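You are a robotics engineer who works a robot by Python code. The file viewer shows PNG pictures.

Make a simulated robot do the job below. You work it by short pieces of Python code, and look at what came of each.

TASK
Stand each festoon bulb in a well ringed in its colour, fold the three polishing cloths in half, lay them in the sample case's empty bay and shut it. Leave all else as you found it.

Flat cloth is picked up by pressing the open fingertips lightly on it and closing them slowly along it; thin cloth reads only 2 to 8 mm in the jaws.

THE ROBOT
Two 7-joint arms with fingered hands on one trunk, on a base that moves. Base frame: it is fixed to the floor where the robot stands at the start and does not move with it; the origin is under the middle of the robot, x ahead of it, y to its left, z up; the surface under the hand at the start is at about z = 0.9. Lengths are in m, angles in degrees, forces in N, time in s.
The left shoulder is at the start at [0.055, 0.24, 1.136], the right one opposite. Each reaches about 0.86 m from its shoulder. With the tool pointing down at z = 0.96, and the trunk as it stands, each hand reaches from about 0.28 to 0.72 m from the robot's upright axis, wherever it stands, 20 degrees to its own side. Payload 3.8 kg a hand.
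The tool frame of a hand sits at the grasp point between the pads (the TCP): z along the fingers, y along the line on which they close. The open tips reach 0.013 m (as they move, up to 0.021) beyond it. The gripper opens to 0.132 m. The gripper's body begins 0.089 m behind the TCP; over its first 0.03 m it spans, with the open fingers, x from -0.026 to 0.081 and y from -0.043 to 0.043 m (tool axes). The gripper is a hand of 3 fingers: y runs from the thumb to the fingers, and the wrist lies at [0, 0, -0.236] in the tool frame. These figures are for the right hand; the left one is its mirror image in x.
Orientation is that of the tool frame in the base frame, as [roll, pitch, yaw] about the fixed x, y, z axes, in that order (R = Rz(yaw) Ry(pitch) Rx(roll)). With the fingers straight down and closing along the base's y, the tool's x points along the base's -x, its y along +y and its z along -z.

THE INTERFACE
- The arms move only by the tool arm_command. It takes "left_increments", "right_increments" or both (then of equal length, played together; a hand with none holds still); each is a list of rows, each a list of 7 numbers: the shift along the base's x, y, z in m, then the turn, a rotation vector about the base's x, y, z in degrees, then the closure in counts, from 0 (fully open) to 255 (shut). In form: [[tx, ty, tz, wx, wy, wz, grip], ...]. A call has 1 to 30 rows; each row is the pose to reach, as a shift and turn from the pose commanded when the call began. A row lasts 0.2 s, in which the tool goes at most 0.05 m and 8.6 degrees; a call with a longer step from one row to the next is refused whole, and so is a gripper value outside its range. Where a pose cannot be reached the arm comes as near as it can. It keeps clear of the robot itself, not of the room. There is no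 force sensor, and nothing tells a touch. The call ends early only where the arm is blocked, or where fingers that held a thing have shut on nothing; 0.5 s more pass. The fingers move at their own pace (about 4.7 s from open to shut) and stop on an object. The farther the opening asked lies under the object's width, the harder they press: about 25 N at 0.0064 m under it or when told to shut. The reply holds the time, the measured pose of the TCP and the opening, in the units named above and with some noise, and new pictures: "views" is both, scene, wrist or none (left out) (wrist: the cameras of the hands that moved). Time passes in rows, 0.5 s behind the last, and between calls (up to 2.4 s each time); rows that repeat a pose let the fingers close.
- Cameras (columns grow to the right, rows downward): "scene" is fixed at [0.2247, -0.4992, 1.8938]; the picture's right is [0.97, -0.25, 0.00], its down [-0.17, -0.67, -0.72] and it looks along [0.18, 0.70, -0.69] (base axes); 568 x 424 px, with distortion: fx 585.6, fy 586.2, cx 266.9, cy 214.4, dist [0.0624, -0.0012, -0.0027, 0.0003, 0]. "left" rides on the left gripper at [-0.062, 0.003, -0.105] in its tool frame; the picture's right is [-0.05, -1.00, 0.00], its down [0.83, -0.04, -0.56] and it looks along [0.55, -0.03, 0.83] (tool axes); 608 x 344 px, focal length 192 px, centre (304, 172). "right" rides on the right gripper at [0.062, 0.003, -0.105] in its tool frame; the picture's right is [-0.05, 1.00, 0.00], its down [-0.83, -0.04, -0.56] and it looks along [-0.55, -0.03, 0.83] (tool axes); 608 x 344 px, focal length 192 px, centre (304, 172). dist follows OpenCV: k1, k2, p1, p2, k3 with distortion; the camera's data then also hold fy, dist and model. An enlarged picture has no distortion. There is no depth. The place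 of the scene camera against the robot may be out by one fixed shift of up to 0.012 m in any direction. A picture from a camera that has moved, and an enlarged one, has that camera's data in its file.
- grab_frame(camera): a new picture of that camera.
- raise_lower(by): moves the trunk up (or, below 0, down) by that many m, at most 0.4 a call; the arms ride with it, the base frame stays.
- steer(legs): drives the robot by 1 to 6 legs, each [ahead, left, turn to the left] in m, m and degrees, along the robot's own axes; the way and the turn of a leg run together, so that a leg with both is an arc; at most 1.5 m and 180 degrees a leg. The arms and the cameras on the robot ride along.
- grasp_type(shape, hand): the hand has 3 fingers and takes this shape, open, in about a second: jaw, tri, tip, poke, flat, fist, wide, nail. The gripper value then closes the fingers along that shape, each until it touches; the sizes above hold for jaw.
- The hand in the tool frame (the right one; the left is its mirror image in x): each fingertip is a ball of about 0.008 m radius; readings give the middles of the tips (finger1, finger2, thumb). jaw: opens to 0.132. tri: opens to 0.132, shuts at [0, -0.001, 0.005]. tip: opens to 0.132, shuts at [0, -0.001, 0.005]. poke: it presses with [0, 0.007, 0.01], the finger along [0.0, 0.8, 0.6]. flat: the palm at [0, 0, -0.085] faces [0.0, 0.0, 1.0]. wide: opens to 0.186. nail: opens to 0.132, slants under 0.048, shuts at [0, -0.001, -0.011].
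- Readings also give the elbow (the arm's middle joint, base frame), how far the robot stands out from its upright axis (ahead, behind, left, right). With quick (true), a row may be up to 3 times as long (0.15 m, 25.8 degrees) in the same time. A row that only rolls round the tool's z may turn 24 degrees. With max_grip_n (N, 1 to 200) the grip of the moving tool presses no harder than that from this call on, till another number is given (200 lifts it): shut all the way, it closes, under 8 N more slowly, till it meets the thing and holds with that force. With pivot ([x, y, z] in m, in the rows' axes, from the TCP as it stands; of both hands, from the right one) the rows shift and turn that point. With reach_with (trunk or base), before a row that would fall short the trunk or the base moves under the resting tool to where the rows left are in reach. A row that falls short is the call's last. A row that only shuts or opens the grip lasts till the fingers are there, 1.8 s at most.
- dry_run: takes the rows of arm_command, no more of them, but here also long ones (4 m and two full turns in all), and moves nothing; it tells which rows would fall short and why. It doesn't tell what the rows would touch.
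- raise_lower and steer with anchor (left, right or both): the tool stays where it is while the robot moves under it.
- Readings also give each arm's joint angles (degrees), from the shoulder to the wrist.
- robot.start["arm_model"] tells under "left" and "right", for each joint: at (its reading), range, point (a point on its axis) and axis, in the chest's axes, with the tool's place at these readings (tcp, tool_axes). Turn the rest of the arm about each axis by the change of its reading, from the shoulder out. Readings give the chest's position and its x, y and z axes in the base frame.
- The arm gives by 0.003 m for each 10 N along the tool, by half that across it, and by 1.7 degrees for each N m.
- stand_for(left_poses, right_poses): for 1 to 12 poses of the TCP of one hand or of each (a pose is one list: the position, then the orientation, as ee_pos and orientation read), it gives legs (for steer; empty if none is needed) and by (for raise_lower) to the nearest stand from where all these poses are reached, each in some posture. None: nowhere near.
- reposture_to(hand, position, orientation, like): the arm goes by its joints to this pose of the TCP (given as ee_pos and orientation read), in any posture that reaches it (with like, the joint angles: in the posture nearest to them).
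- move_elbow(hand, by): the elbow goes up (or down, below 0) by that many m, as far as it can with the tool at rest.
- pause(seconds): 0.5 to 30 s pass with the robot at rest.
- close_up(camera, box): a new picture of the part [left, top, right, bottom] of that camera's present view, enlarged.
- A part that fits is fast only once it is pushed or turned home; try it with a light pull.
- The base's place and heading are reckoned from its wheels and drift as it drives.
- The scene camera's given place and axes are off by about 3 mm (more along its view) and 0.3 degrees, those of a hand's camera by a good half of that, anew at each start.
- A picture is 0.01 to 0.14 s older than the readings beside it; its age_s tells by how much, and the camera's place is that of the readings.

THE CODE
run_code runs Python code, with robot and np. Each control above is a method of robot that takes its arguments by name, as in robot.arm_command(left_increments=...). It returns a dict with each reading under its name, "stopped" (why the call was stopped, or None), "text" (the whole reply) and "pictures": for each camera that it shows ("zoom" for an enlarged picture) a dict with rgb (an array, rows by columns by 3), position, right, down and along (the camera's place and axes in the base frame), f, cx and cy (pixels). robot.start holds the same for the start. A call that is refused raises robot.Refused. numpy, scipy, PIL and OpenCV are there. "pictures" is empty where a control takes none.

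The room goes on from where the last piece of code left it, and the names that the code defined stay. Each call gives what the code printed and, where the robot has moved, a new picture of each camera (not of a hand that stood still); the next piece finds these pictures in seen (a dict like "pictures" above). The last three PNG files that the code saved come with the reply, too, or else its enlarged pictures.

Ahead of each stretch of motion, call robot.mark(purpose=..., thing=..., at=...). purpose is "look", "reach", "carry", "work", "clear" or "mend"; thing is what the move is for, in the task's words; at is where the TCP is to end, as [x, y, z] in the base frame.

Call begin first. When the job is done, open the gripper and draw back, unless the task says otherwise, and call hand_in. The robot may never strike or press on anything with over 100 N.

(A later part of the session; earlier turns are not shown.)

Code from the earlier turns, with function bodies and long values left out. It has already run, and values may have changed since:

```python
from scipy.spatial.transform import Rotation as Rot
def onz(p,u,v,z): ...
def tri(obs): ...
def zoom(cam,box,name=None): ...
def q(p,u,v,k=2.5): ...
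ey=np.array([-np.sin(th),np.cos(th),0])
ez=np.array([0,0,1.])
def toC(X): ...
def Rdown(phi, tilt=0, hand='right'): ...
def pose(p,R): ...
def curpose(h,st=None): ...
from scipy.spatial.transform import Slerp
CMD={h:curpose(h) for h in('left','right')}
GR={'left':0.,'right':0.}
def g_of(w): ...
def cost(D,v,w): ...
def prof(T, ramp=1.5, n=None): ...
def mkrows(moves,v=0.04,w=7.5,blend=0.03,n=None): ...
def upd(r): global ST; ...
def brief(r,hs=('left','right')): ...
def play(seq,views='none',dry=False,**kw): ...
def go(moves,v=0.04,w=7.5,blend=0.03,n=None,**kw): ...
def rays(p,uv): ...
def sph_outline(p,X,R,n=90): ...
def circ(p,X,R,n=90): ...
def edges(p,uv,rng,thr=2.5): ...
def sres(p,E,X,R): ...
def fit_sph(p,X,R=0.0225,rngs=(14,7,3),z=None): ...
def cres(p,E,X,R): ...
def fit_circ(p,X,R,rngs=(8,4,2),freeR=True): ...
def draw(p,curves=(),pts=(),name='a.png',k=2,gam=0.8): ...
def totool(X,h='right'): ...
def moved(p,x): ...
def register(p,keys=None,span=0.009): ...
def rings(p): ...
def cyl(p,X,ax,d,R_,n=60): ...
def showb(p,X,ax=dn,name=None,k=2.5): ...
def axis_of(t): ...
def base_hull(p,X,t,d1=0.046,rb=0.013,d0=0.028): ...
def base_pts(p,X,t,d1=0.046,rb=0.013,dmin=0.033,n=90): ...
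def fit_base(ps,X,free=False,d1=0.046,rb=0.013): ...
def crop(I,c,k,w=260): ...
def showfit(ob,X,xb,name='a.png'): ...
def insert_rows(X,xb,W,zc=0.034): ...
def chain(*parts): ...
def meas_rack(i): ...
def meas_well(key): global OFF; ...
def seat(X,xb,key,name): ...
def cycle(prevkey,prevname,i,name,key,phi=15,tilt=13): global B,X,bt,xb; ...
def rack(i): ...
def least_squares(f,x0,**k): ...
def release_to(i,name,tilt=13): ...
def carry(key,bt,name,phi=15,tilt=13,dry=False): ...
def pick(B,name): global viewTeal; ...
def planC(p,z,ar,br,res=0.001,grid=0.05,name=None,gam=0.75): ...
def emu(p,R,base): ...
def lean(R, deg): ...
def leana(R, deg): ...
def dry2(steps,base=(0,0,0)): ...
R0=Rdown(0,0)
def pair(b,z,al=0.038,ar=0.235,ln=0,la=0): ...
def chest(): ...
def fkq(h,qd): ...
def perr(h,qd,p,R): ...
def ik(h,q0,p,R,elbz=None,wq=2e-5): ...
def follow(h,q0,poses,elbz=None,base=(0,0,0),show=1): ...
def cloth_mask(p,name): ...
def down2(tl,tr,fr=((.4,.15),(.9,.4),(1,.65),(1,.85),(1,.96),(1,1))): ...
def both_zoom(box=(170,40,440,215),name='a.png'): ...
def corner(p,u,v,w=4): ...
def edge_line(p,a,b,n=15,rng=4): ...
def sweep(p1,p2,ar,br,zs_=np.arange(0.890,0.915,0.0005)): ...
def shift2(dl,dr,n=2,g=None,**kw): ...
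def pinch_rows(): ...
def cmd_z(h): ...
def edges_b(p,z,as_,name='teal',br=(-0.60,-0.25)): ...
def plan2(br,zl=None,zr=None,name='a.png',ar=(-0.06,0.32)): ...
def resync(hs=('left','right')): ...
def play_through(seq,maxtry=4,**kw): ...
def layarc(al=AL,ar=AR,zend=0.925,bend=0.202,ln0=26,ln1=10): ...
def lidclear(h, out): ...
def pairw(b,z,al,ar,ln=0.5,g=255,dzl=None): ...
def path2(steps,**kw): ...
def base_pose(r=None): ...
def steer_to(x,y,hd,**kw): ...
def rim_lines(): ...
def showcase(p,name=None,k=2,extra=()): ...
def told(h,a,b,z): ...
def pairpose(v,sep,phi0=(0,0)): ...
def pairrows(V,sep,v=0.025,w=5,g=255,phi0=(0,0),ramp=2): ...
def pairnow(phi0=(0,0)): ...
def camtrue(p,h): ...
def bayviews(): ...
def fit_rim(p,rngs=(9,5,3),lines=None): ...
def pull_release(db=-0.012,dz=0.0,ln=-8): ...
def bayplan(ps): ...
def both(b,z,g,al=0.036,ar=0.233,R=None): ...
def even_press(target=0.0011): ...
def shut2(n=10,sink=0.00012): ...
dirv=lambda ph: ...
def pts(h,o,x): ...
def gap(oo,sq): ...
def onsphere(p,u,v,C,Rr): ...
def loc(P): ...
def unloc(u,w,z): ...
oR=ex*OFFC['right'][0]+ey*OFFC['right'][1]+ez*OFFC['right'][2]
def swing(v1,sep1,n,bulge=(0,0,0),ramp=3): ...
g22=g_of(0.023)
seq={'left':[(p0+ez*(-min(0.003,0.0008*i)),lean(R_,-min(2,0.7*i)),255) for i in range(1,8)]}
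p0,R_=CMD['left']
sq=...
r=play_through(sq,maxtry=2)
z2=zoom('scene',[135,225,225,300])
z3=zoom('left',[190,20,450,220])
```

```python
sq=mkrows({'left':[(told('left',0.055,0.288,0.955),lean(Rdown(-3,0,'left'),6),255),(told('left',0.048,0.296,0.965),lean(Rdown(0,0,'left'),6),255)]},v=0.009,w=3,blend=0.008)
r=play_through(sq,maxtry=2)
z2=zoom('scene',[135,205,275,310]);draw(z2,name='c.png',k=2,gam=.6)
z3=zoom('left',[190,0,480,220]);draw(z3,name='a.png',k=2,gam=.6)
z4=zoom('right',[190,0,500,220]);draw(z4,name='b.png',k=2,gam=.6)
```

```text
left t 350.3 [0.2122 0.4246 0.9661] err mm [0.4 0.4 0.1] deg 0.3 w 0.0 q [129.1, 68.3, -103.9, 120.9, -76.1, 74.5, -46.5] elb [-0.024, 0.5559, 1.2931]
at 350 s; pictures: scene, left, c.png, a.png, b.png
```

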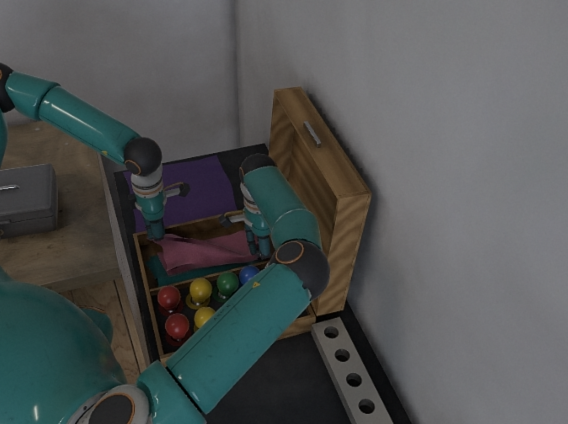

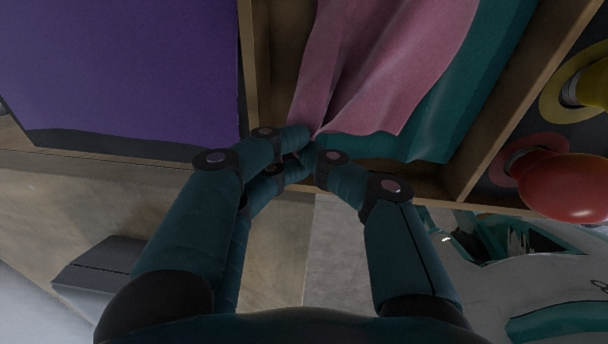

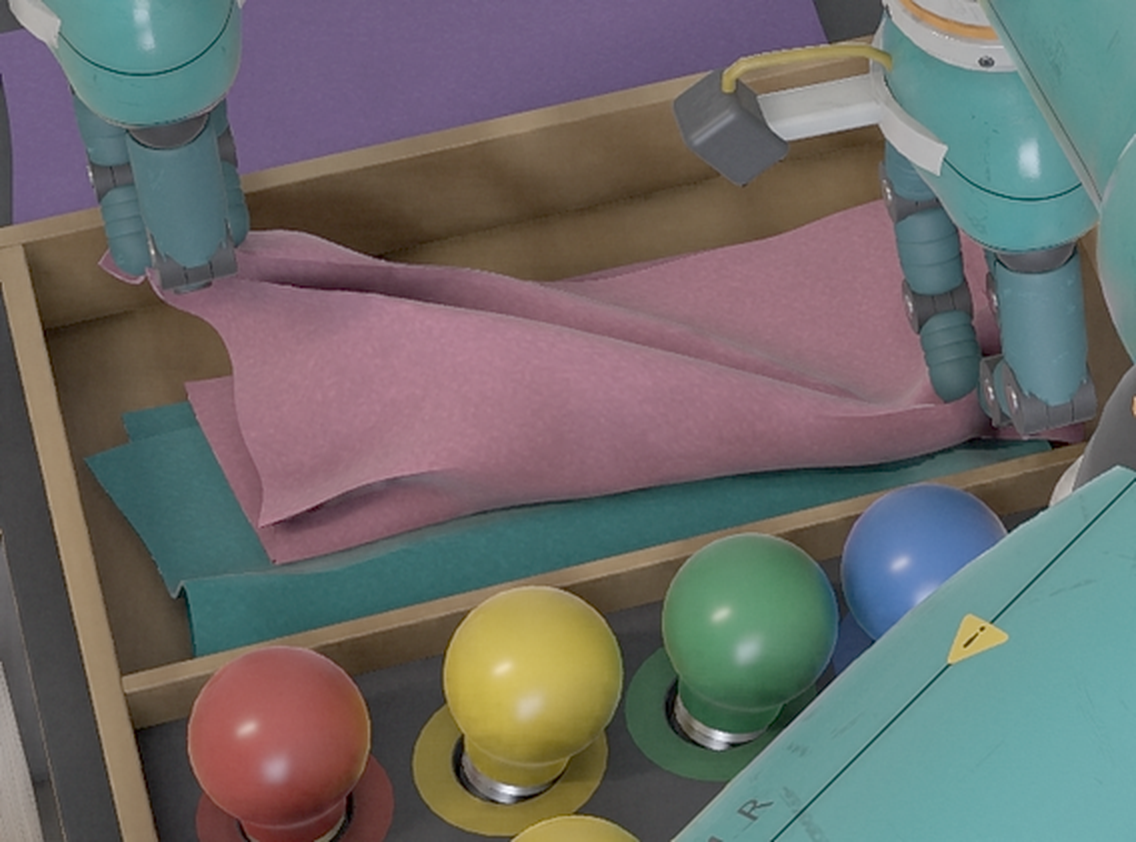

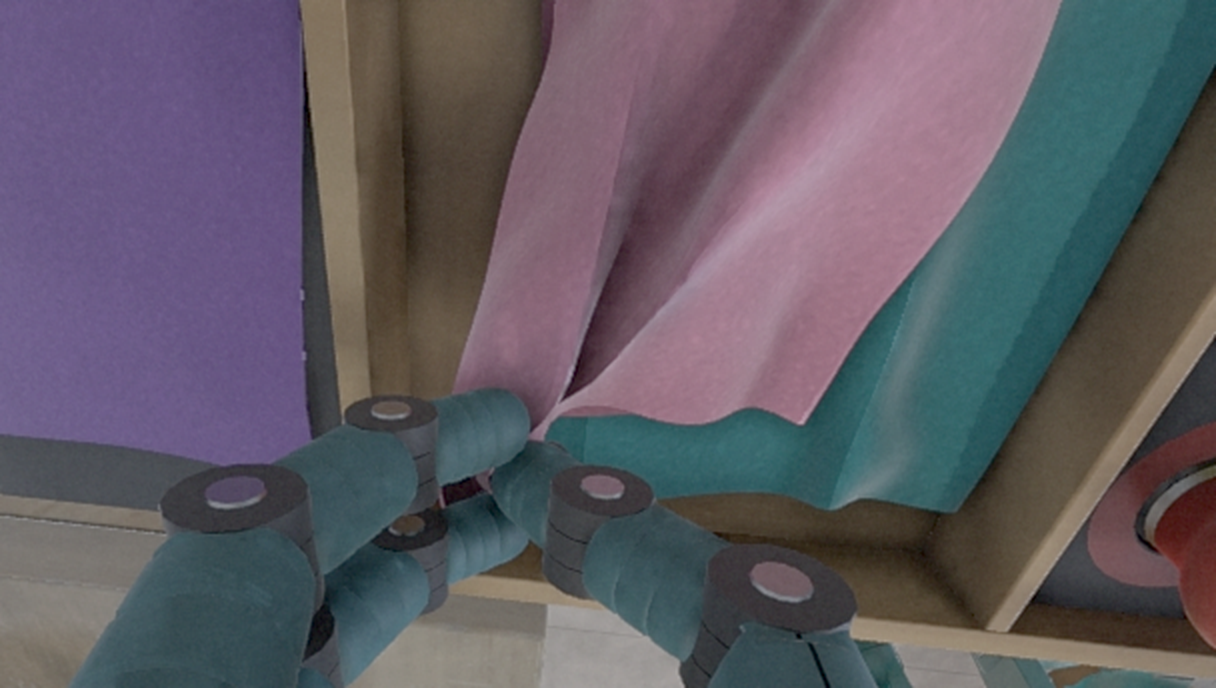

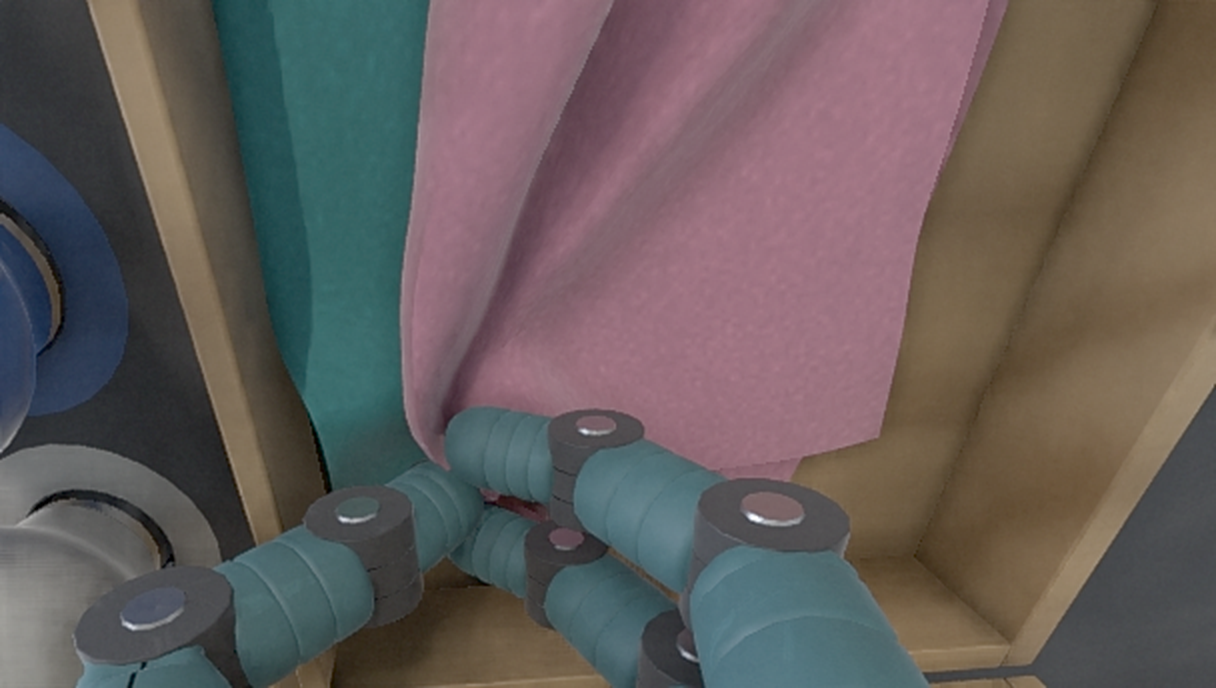

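```python
sq=mkrows({'left':[(told('left',0.058,0.283,0.995),lean(Rdown(0,0,'left'),2),255),(told('left',0.062,0.255,1.018),lean(Rdown(0,0,'left'),0),255)]},v=0.011,w=3,blend=0.015)
r=play_through(sq,maxtry=2)
z2=zoom('scene',[135,195,275,310]);draw(z2,name='c.png',k=2,gam=.6)
z3=zoom('left',[190,0,480,220]);draw(z3,name='a.png',k=2,gam=.6)
```

```text
left t 352.2 [0.2281 0.3838 1.0195] err mm [-0.2 -0.3  0.5] deg 0.3 w 0.0 q [133.3, 66.8, -98.7, 116.9, -64.9, 76.7, -48.4] elb [-0.019, 0.5451, 1.3111]
at 352 s; pictures: scene, left, c.png, a.png
```

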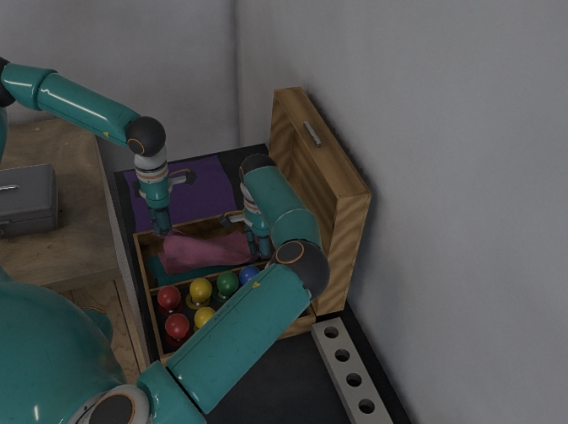

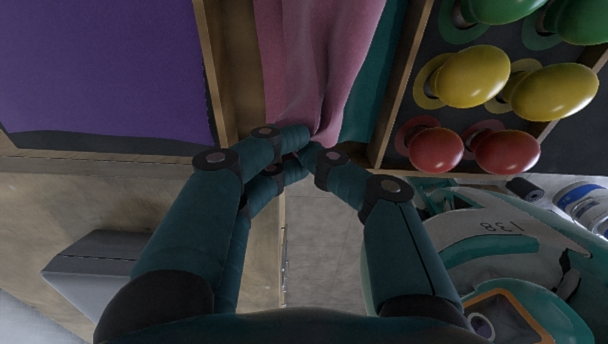

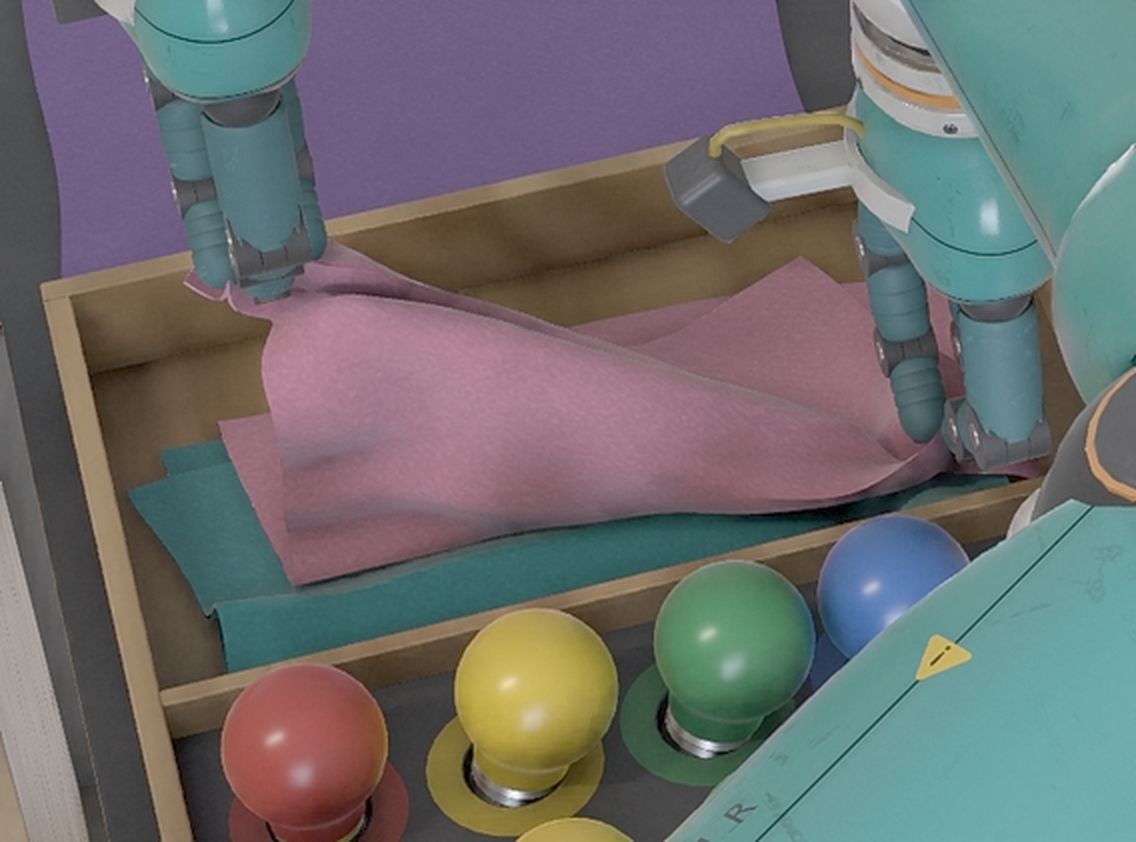

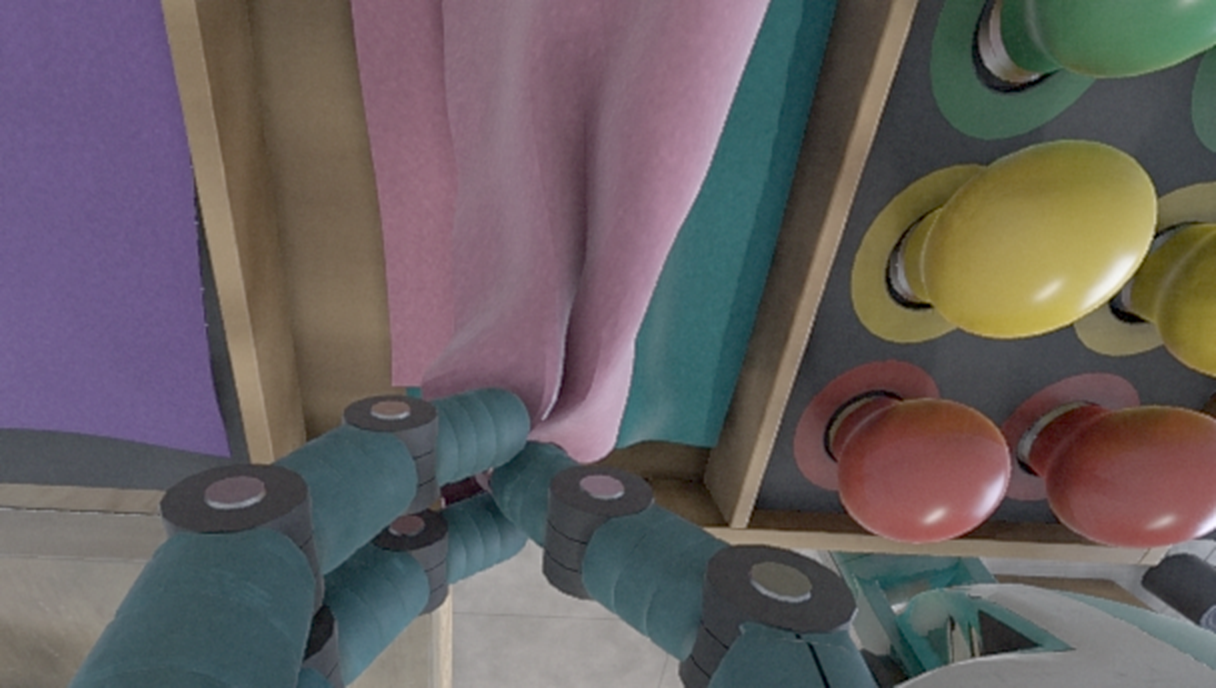

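```python
RL0=Rdown(0,0,'left')
sq=mkrows({'left':[(told('left',0.064,0.228,1.003),lean(RL0,2),255),(told('left',0.064,0.222,0.975),lean(RL0,6),255),(told('left',0.061,0.250,0.957),lean(RL0,8),255),(told('left',0.057,0.279,0.943),lean(RL0,6),255),(told('left',0.057,0.280,0.929),lean(RL0,3),255)]},v=0.012,w=3,blend=0.012)
print(len(sq['left']))
r=play_through(sq,maxtry=2)
z2=zoom('scene',[135,205,275,310]);draw(z2,name='c.png',k=2,gam=.6)
z3=zoom('left',[190,0,480,220]);draw(z3,name='a.png',k=2,gam=.6)
z4=zoom('right',[190,0,500,220]);draw(z4,name='b.png',k=2,gam=.6)
```

```text
13
left t 355.4 [0.2216 0.4084 0.9298] err mm [-0.2 -0.3 -0.2] deg 0.4 w 0.0 q [125.4, 65.2, -105.4, 120.5, -78.6, 68.6, -44.4] elb [-0.005, 0.5558, 1.2771]
at 355 s; pictures: scene, left, c.png, a.png, b.png
```

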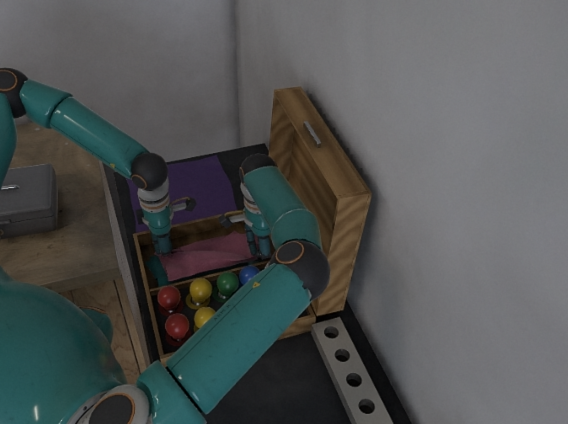

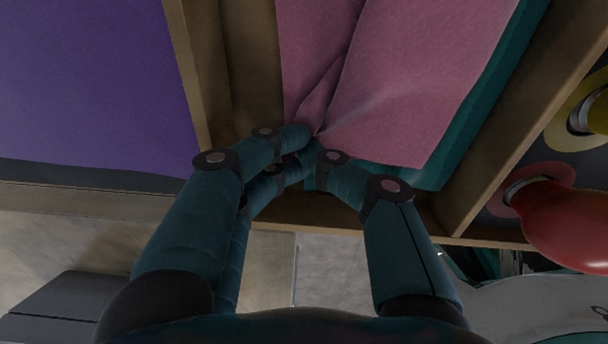

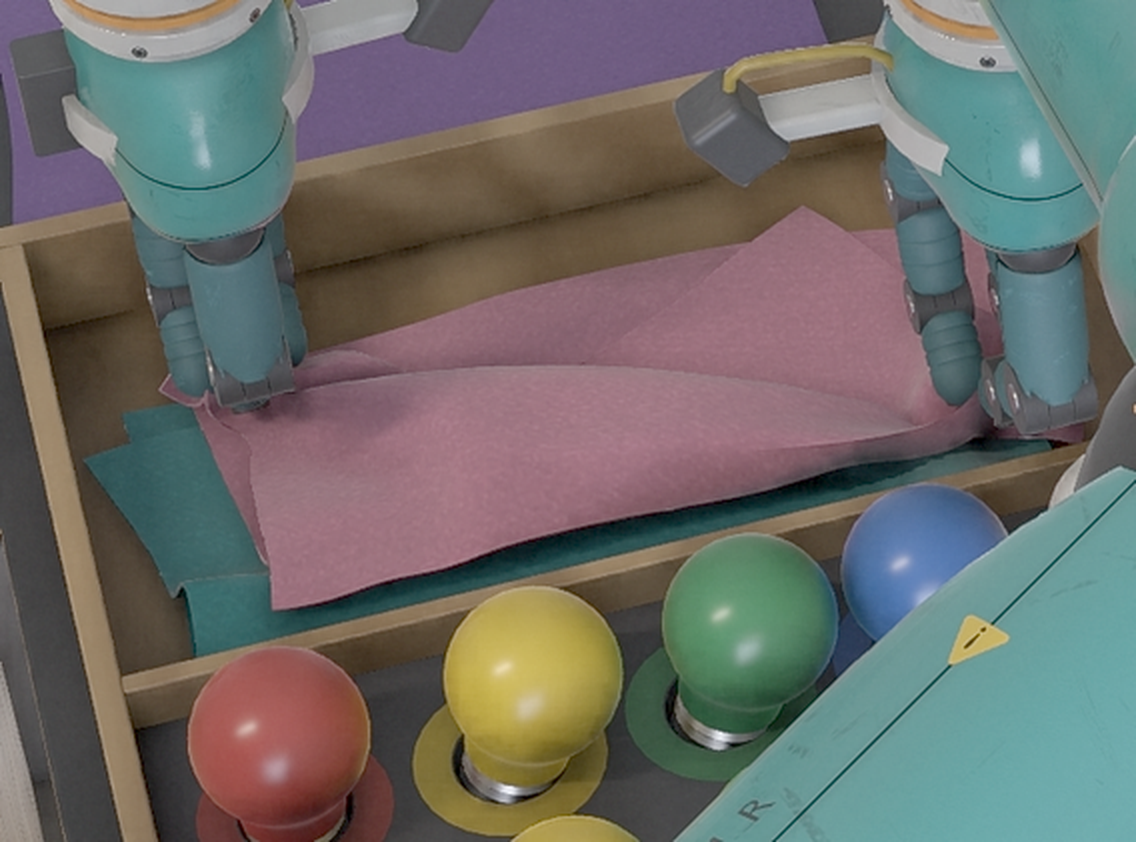

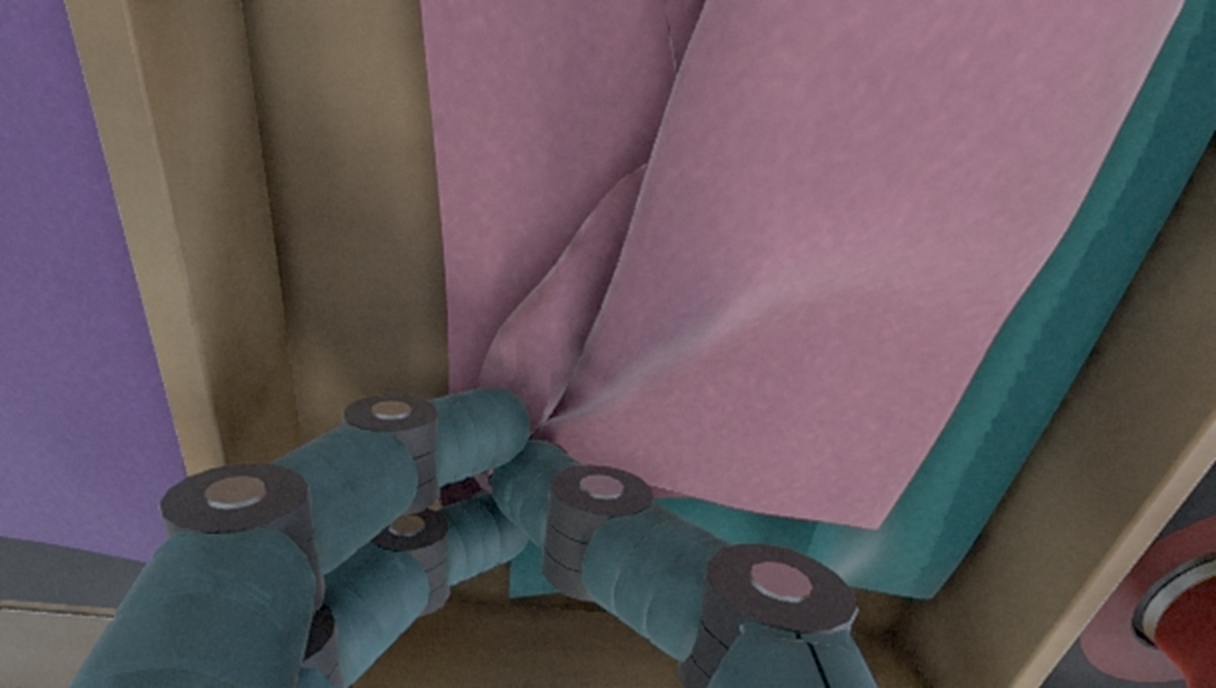

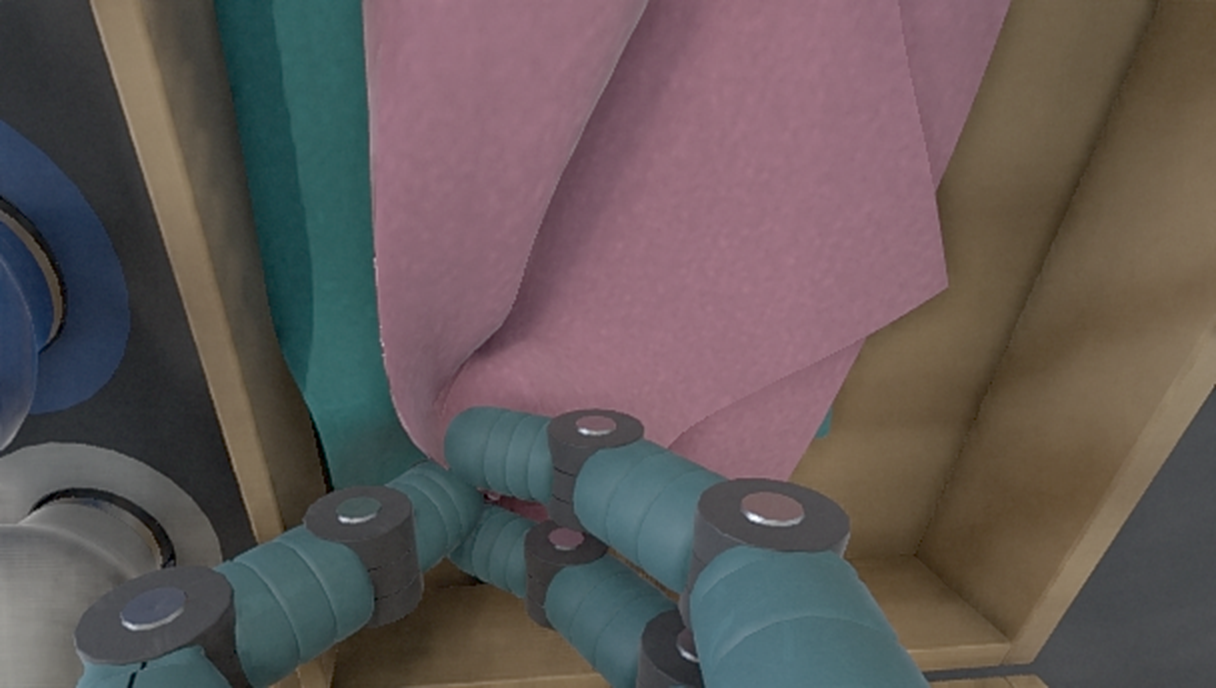

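```python
robot.mark(purpose='mend',thing='pink polishing cloth',at=told('right',0.205,0.283,0.945).tolist())
p0,Rs=CMD['right'];R1=lean(R0,-8);sl=Slerp([0,1],Rot.from_matrix([Rs,R1]));g=g_of(0.022)
L=[(p0+(ey*-0.011+ez*-0.001)*f,sl(f).as_matrix(),255) for f in(.2,.5,.8,1)];p1=L[-1][0]
sl=Slerp([0,1],Rot.from_matrix([R1,lean(R0,0.5)]))
L+=[(p1+ey*a+ez*b,sl(f).as_matrix(),g) for a,b,f in((.002,0,0),(.005,.001,0),(.008,.003,0),(.009,.008,0),(.010,.02,.2),(.011,.033,.6),(.014,.042,1))]
pl0,Rl0=CMD['left'];Rl1=Rdown(0,-18,'left');tip=pl0+Rl0[:,2]*0.007
pl1=tip-Rl1[:,2]*0.007+ez*0.0005
sll=Slerp([0,1],Rot.from_matrix([Rl0,Rl1]))
LL=[(pl0+(pl1-pl0)*f,sll(f).as_matrix(),255) for f in prof(9,n=len(L))]
r=play_through({'left':LL,'right':L},maxtry=3)
z2=zoom('scene',[135,205,290,310]);draw(z2,name='c.png',k=2,gam=.6)
z4=zoom('right',[190,0,500,220]);draw(z4,name='b.png',k=2,gam=.6)
```

```text
left t 357.9 [0.2196 0.4088 0.9308] err mm [ 0.  -0.2  0.6] deg 0.3 w 0.0 q [124.4, 76.8, -107.5, 134.8, -98.8, 55.2, -33.3] elb [-0.068, 0.576, 1.2721]
right t 357.9 [0.4226 0.3493 0.9802] err mm [-0.2  0.5  0.2] deg 0.3 w 0.0222 q [121.9, 32.6, -92.0, 67.9, 111.1, -82.8, -2.5] elb [0.4011, 0.0511, 1.242]
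at 358 s; pictures: scene, right, left, c.png, b.png
```

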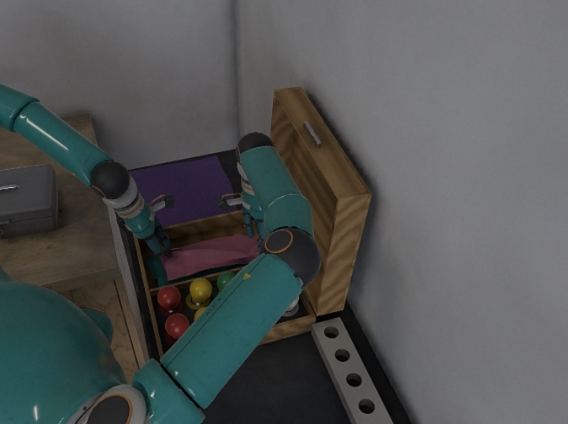

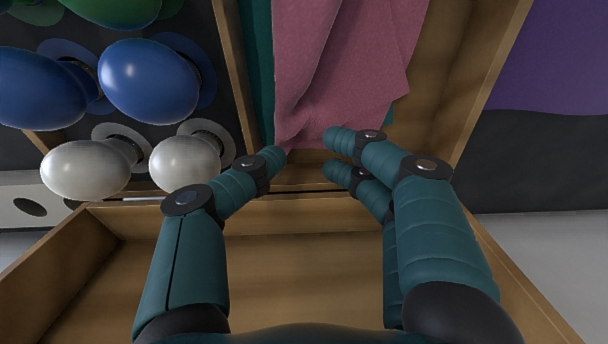

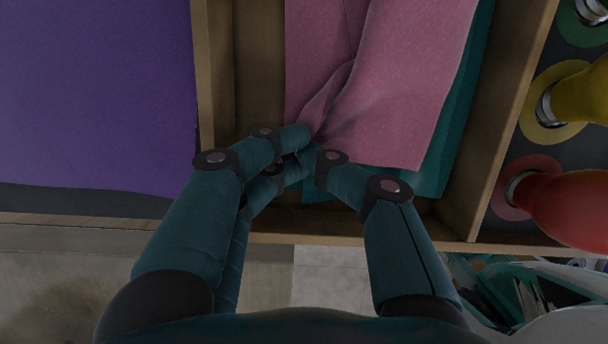

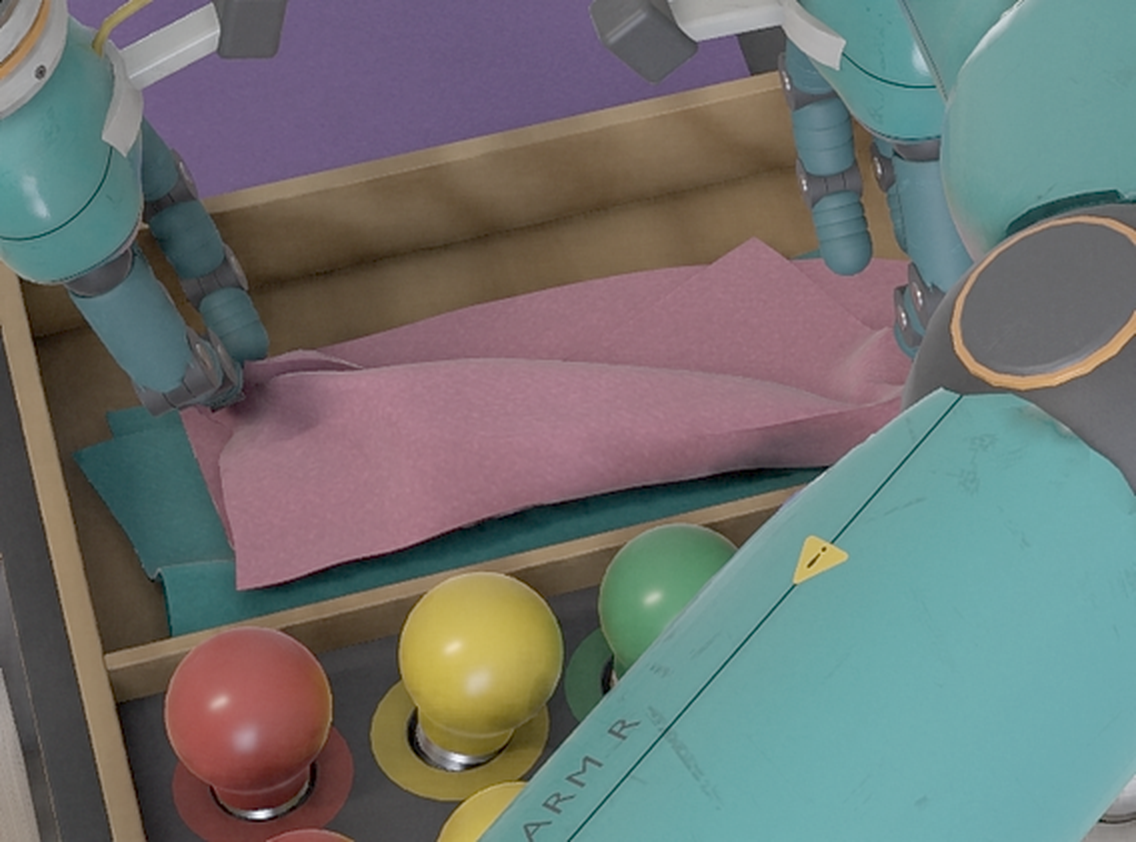

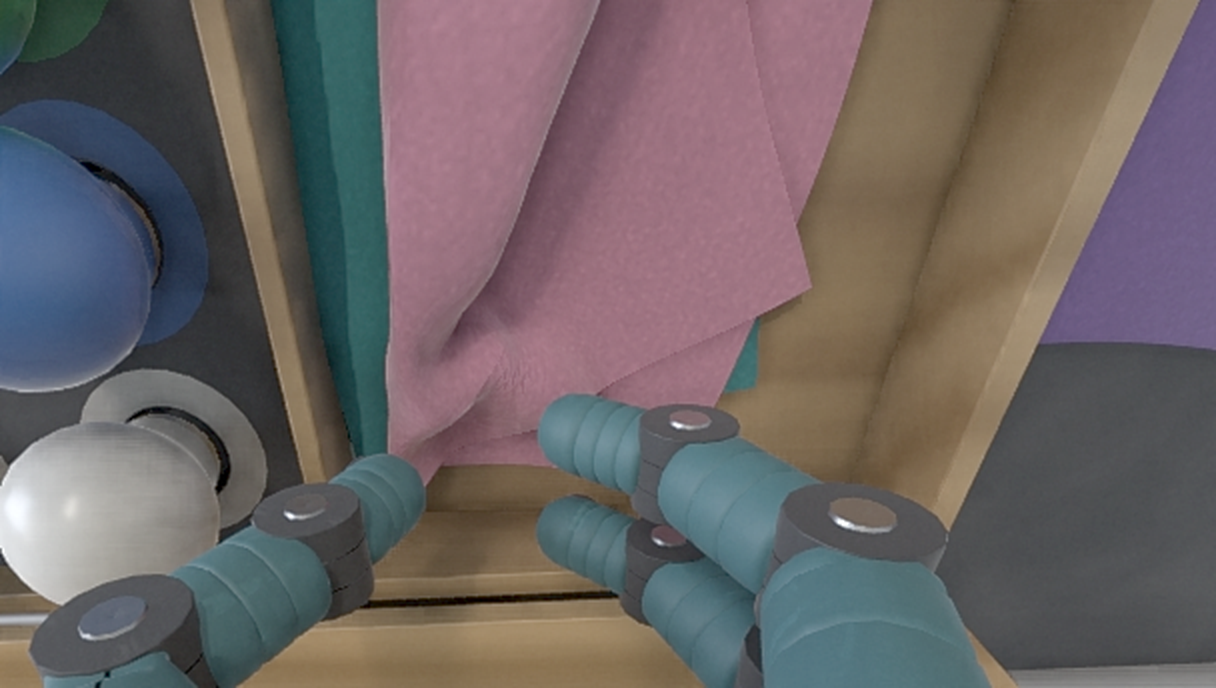

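```python
z4T=dict(z4);z4T['position']=np.array(z4['position'])+oR
t=tri([q(z2,755,238,k=2),q(z4T,808,288,k=2)]);print(toC(t[0]).round(4),t[1])
for uv in[(808,288),(748,2),(600,392),(752,322),(718,402),(440,465),(550,466),(756,388),(388,440),(380,5),(870,2)]:print(uv,toC(onz(*q(z4T,*uv,k=2),0.907)).round(3))
for uv in[(755,238),(580,355),(905,262)]:print(uv,toC(onz(*q(z2,*uv,k=2),0.907)).round(3))
```

```text
[0.2351 0.3051 0.8999] [0.0006, 0.0006]
(808, 288) [0.233 0.301 0.907]
(748, 2) [0.174 0.274 0.907]
(600, 392) [0.259 0.247 0.907]
(752, 322) [0.241 0.288 0.907]
(718, 402) [0.264 0.283 0.907]
(440, 465) [0.281 0.198 0.907]
(550, 466) [0.283 0.233 0.907]
(756, 388) [0.26  0.293 0.907]
(388, 440) [0.271 0.183 0.907]
(380, 5) [0.17  0.195 0.907]
(870, 2) [0.175 0.3   0.907]
(755, 238) [0.234 0.299 0.907]
(580, 355) [0.168 0.266 0.907]
(905, 262) [0.277 0.274 0.907]
at 358 s; pictures: none, as the robot has not moved
```

```python
RR1=Rdown(22,0,'right')
sq=mkrows({'right':[(told('right',0.222,0.275,0.955),RR1,255),(told('right',0.221,0.277,0.926),RR1,255)]},v=0.016,w=5,blend=0.015)
sq['left']=[(CMD['left'][0]+ez*(-0.0008),CMD['left'][1],255)]*len(sq['right'])
r=play_through(sq,maxtry=2)
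def touch(h,target=0.0009,step=0.0012,n=6):
    for k in range(n):
        e=(curpose(h)[0]-CMD[h][0])[2]
        if e>=target-0.0002: break
        play_through({h:[(CMD[h][0]+[0,0,-step],CMD[h][1],GR[h])]},maxtry=1)
print(r['right_fingertips'])
z4=zoom('right',[190,0,500,220]);draw(z4,name='b.png',k=2,gam=.6)
z2=zoom('scene',[185,215,290,290]);draw(z2,name='c.png',k=2,gam=.6)
```

```text
right t 359.9 [0.3838 0.4132 0.9319] err mm [-0.   0.6 -0.1] deg 0.2 w 0.0 q [119.0, 17.5, -91.4, 52.5, 108.6, -82.1, -25.0] elb [0.359, 0.1171, 1.2001]
left t 359.9 [0.2194 0.409  0.9299] err mm [-0.2  0.   0.5] deg 0.3 w 0.0 q [124.7, 76.9, -107.3, 134.9, -98.7, 55.4, -33.2] elb [-0.068, 0.5771, 1.271]
[[0.0125, 0.0021, 0.0046], [-0.012, 0.003, 0.0034], [0.0008, -0.0039, 0.0015]]
at 360 s; pictures: scene, right, b.png, c.png
```

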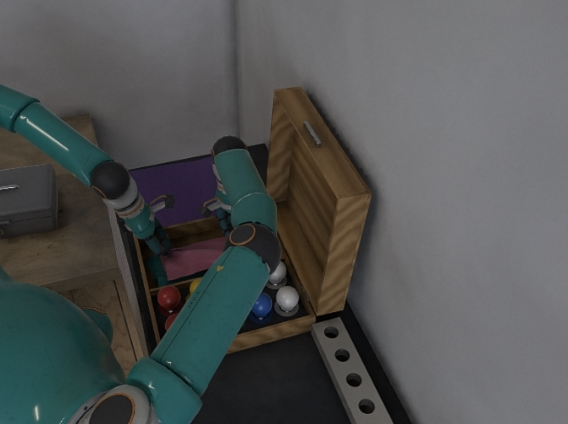

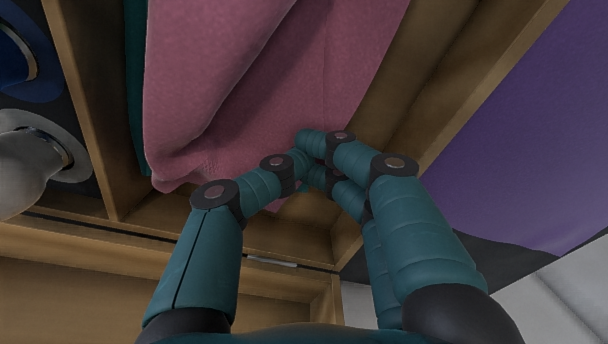

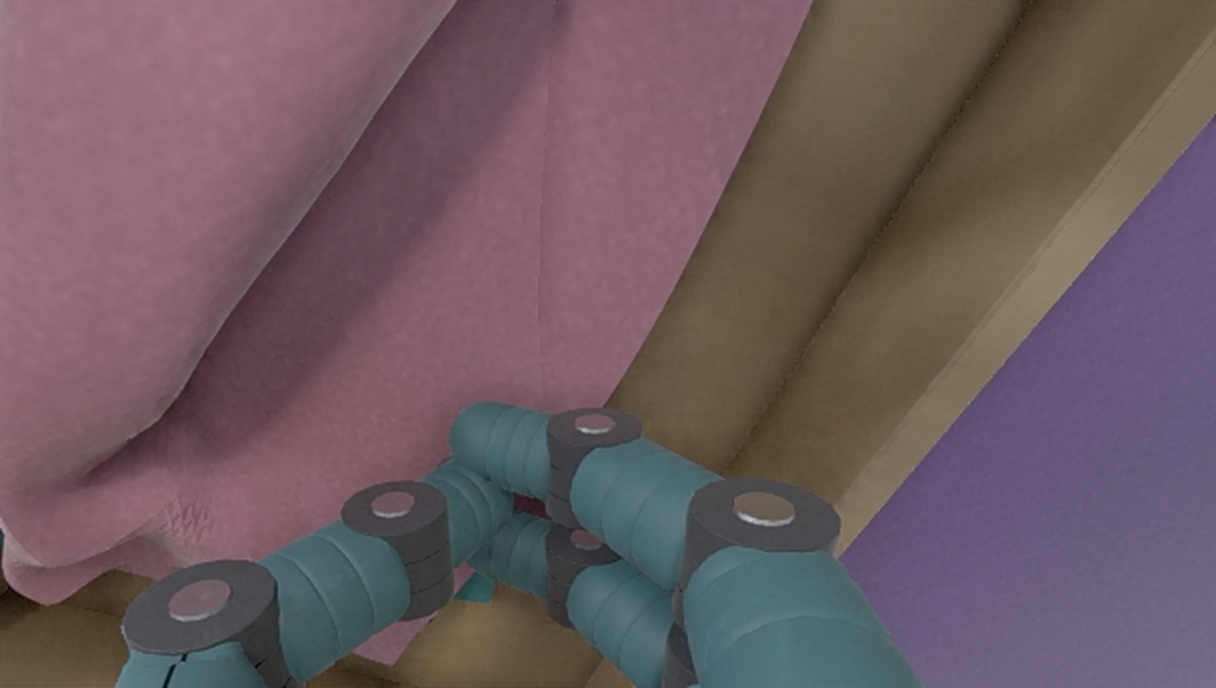

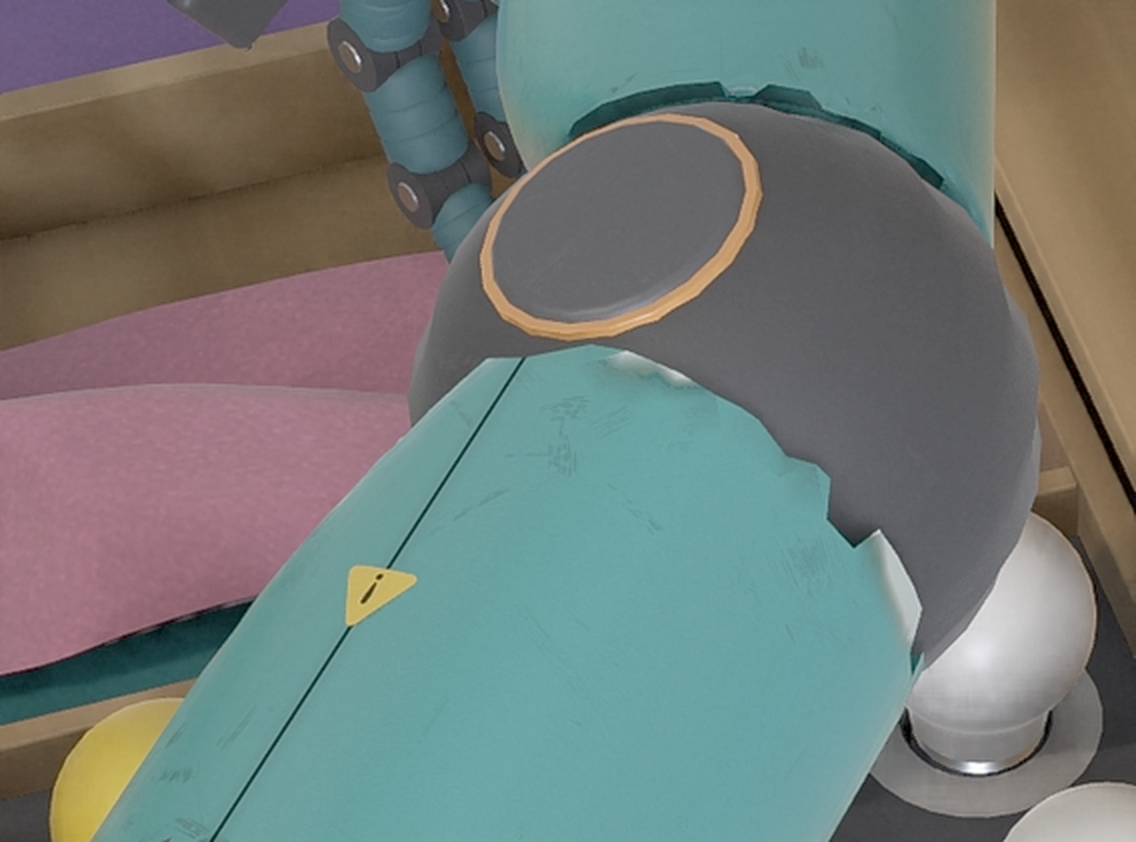

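```python
play_through({'right':[(CMD['right'][0]+ez*dz,CMD['right'][1],255) for dz in(-.003,-.005)]},maxtry=1)
touch('right')
pa,Ra=CMD['right'];pb=told('right',0.256,0.267,0.92);pb[2]=pa[2];Rb=Rdown(0,0,'right');slr=Slerp([0,1],Rot.from_matrix([Ra,Rb]))
def dragrows(fs): return {'right':[(pa+(pb-pa)*f+ey*0.004*4*f*(1-f),slr(f).as_matrix(),255) for f in fs]}
r=play_through(dragrows((.06,.16,.28,.4,.48)),maxtry=1)
z4=zoom('right',[150,0,460,230]);draw(z4,name='b.png',k=2,gam=.6)
z3=zoom('left',[190,0,480,220]);draw(z3,name='a.png',k=2,gam=.6)
```

```text
right t 360.8 [0.3837 0.4131 0.927 ] err mm [-0.1  0.5  0. ] deg 0.2 w 0.0 q [118.6, 17.4, -91.4, 52.5, 108.3, -81.8, -24.9] elb [0.359, 0.117, 1.1971]
right t 361.4 [0.384  0.413  0.9262] err mm [0.2 0.4 0.4] deg 0.1 w 0.0 q [118.5, 17.4, -91.4, 52.6, 108.2, -81.7, -24.8] elb [0.3601, 0.1169, 1.1959]
right t 361.9 [0.3837 0.413  0.9254] err mm [-0.1  0.4  0.8] deg 0.1 w 0.0 q [118.4, 17.3, -91.4, 52.6, 108.2, -81.6, -24.8] elb [0.3601, 0.1169, 1.1959]
right t 363.3 [0.3999 0.4131 0.9253] err mm [-0.7  0.3  0.7] deg 0.1 w 0.0 q [117.8, 16.8, -91.4, 48.5, 108.4, -82.4, -17.6] elb [0.359, 0.1191, 1.1921]
at 363 s; pictures: scene, right, b.png, a.png
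```

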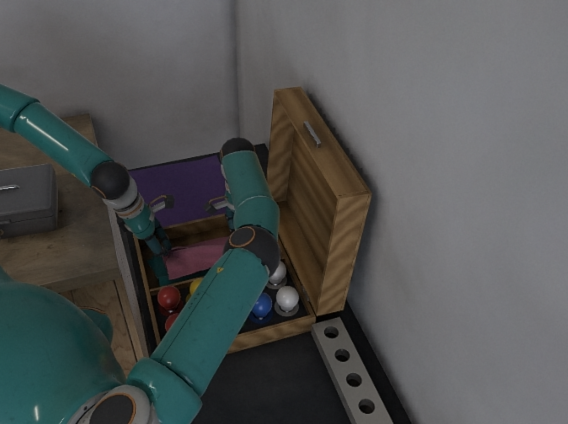

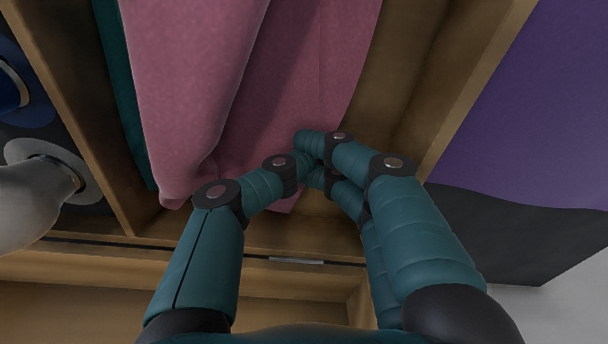

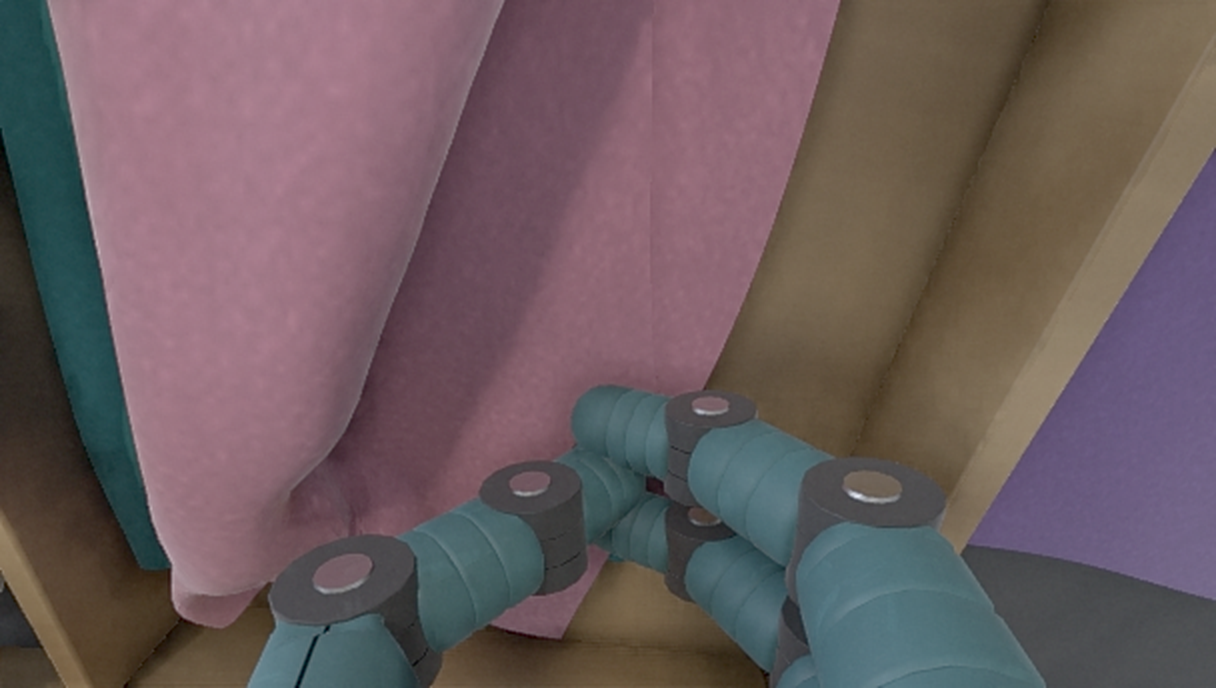

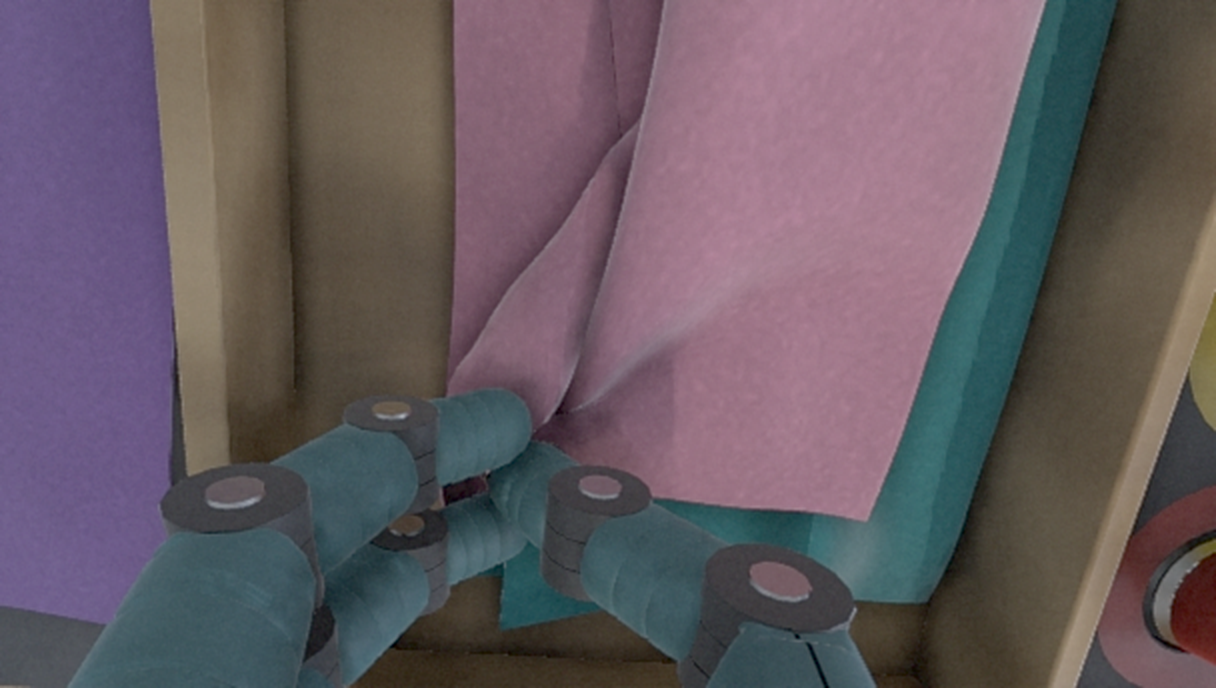

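```python
r=play_through(dragrows((.56,.68,.8,.92,1)),maxtry=1)
z4=zoom('right',[150,0,460,230]);draw(z4,name='b.png',k=2,gam=.6)
z3=zoom('left',[190,0,480,220]);draw(z3,name='a.png',k=2,gam=.6)
z2=zoom('scene',[135,205,290,310]);draw(z2,name='c.png',k=2,gam=.6)
```

```text
right t 364.8 [0.4191 0.4054 0.9249] err mm [-0.3  0.7  0.3] deg 0.2 w 0.0 q [118.0, 18.0, -93.7, 47.3, 110.3, -81.7, -8.9] elb [0.363, 0.1139, 1.194]
at 365 s; pictures: scene, right, b.png, a.png, c.png
```

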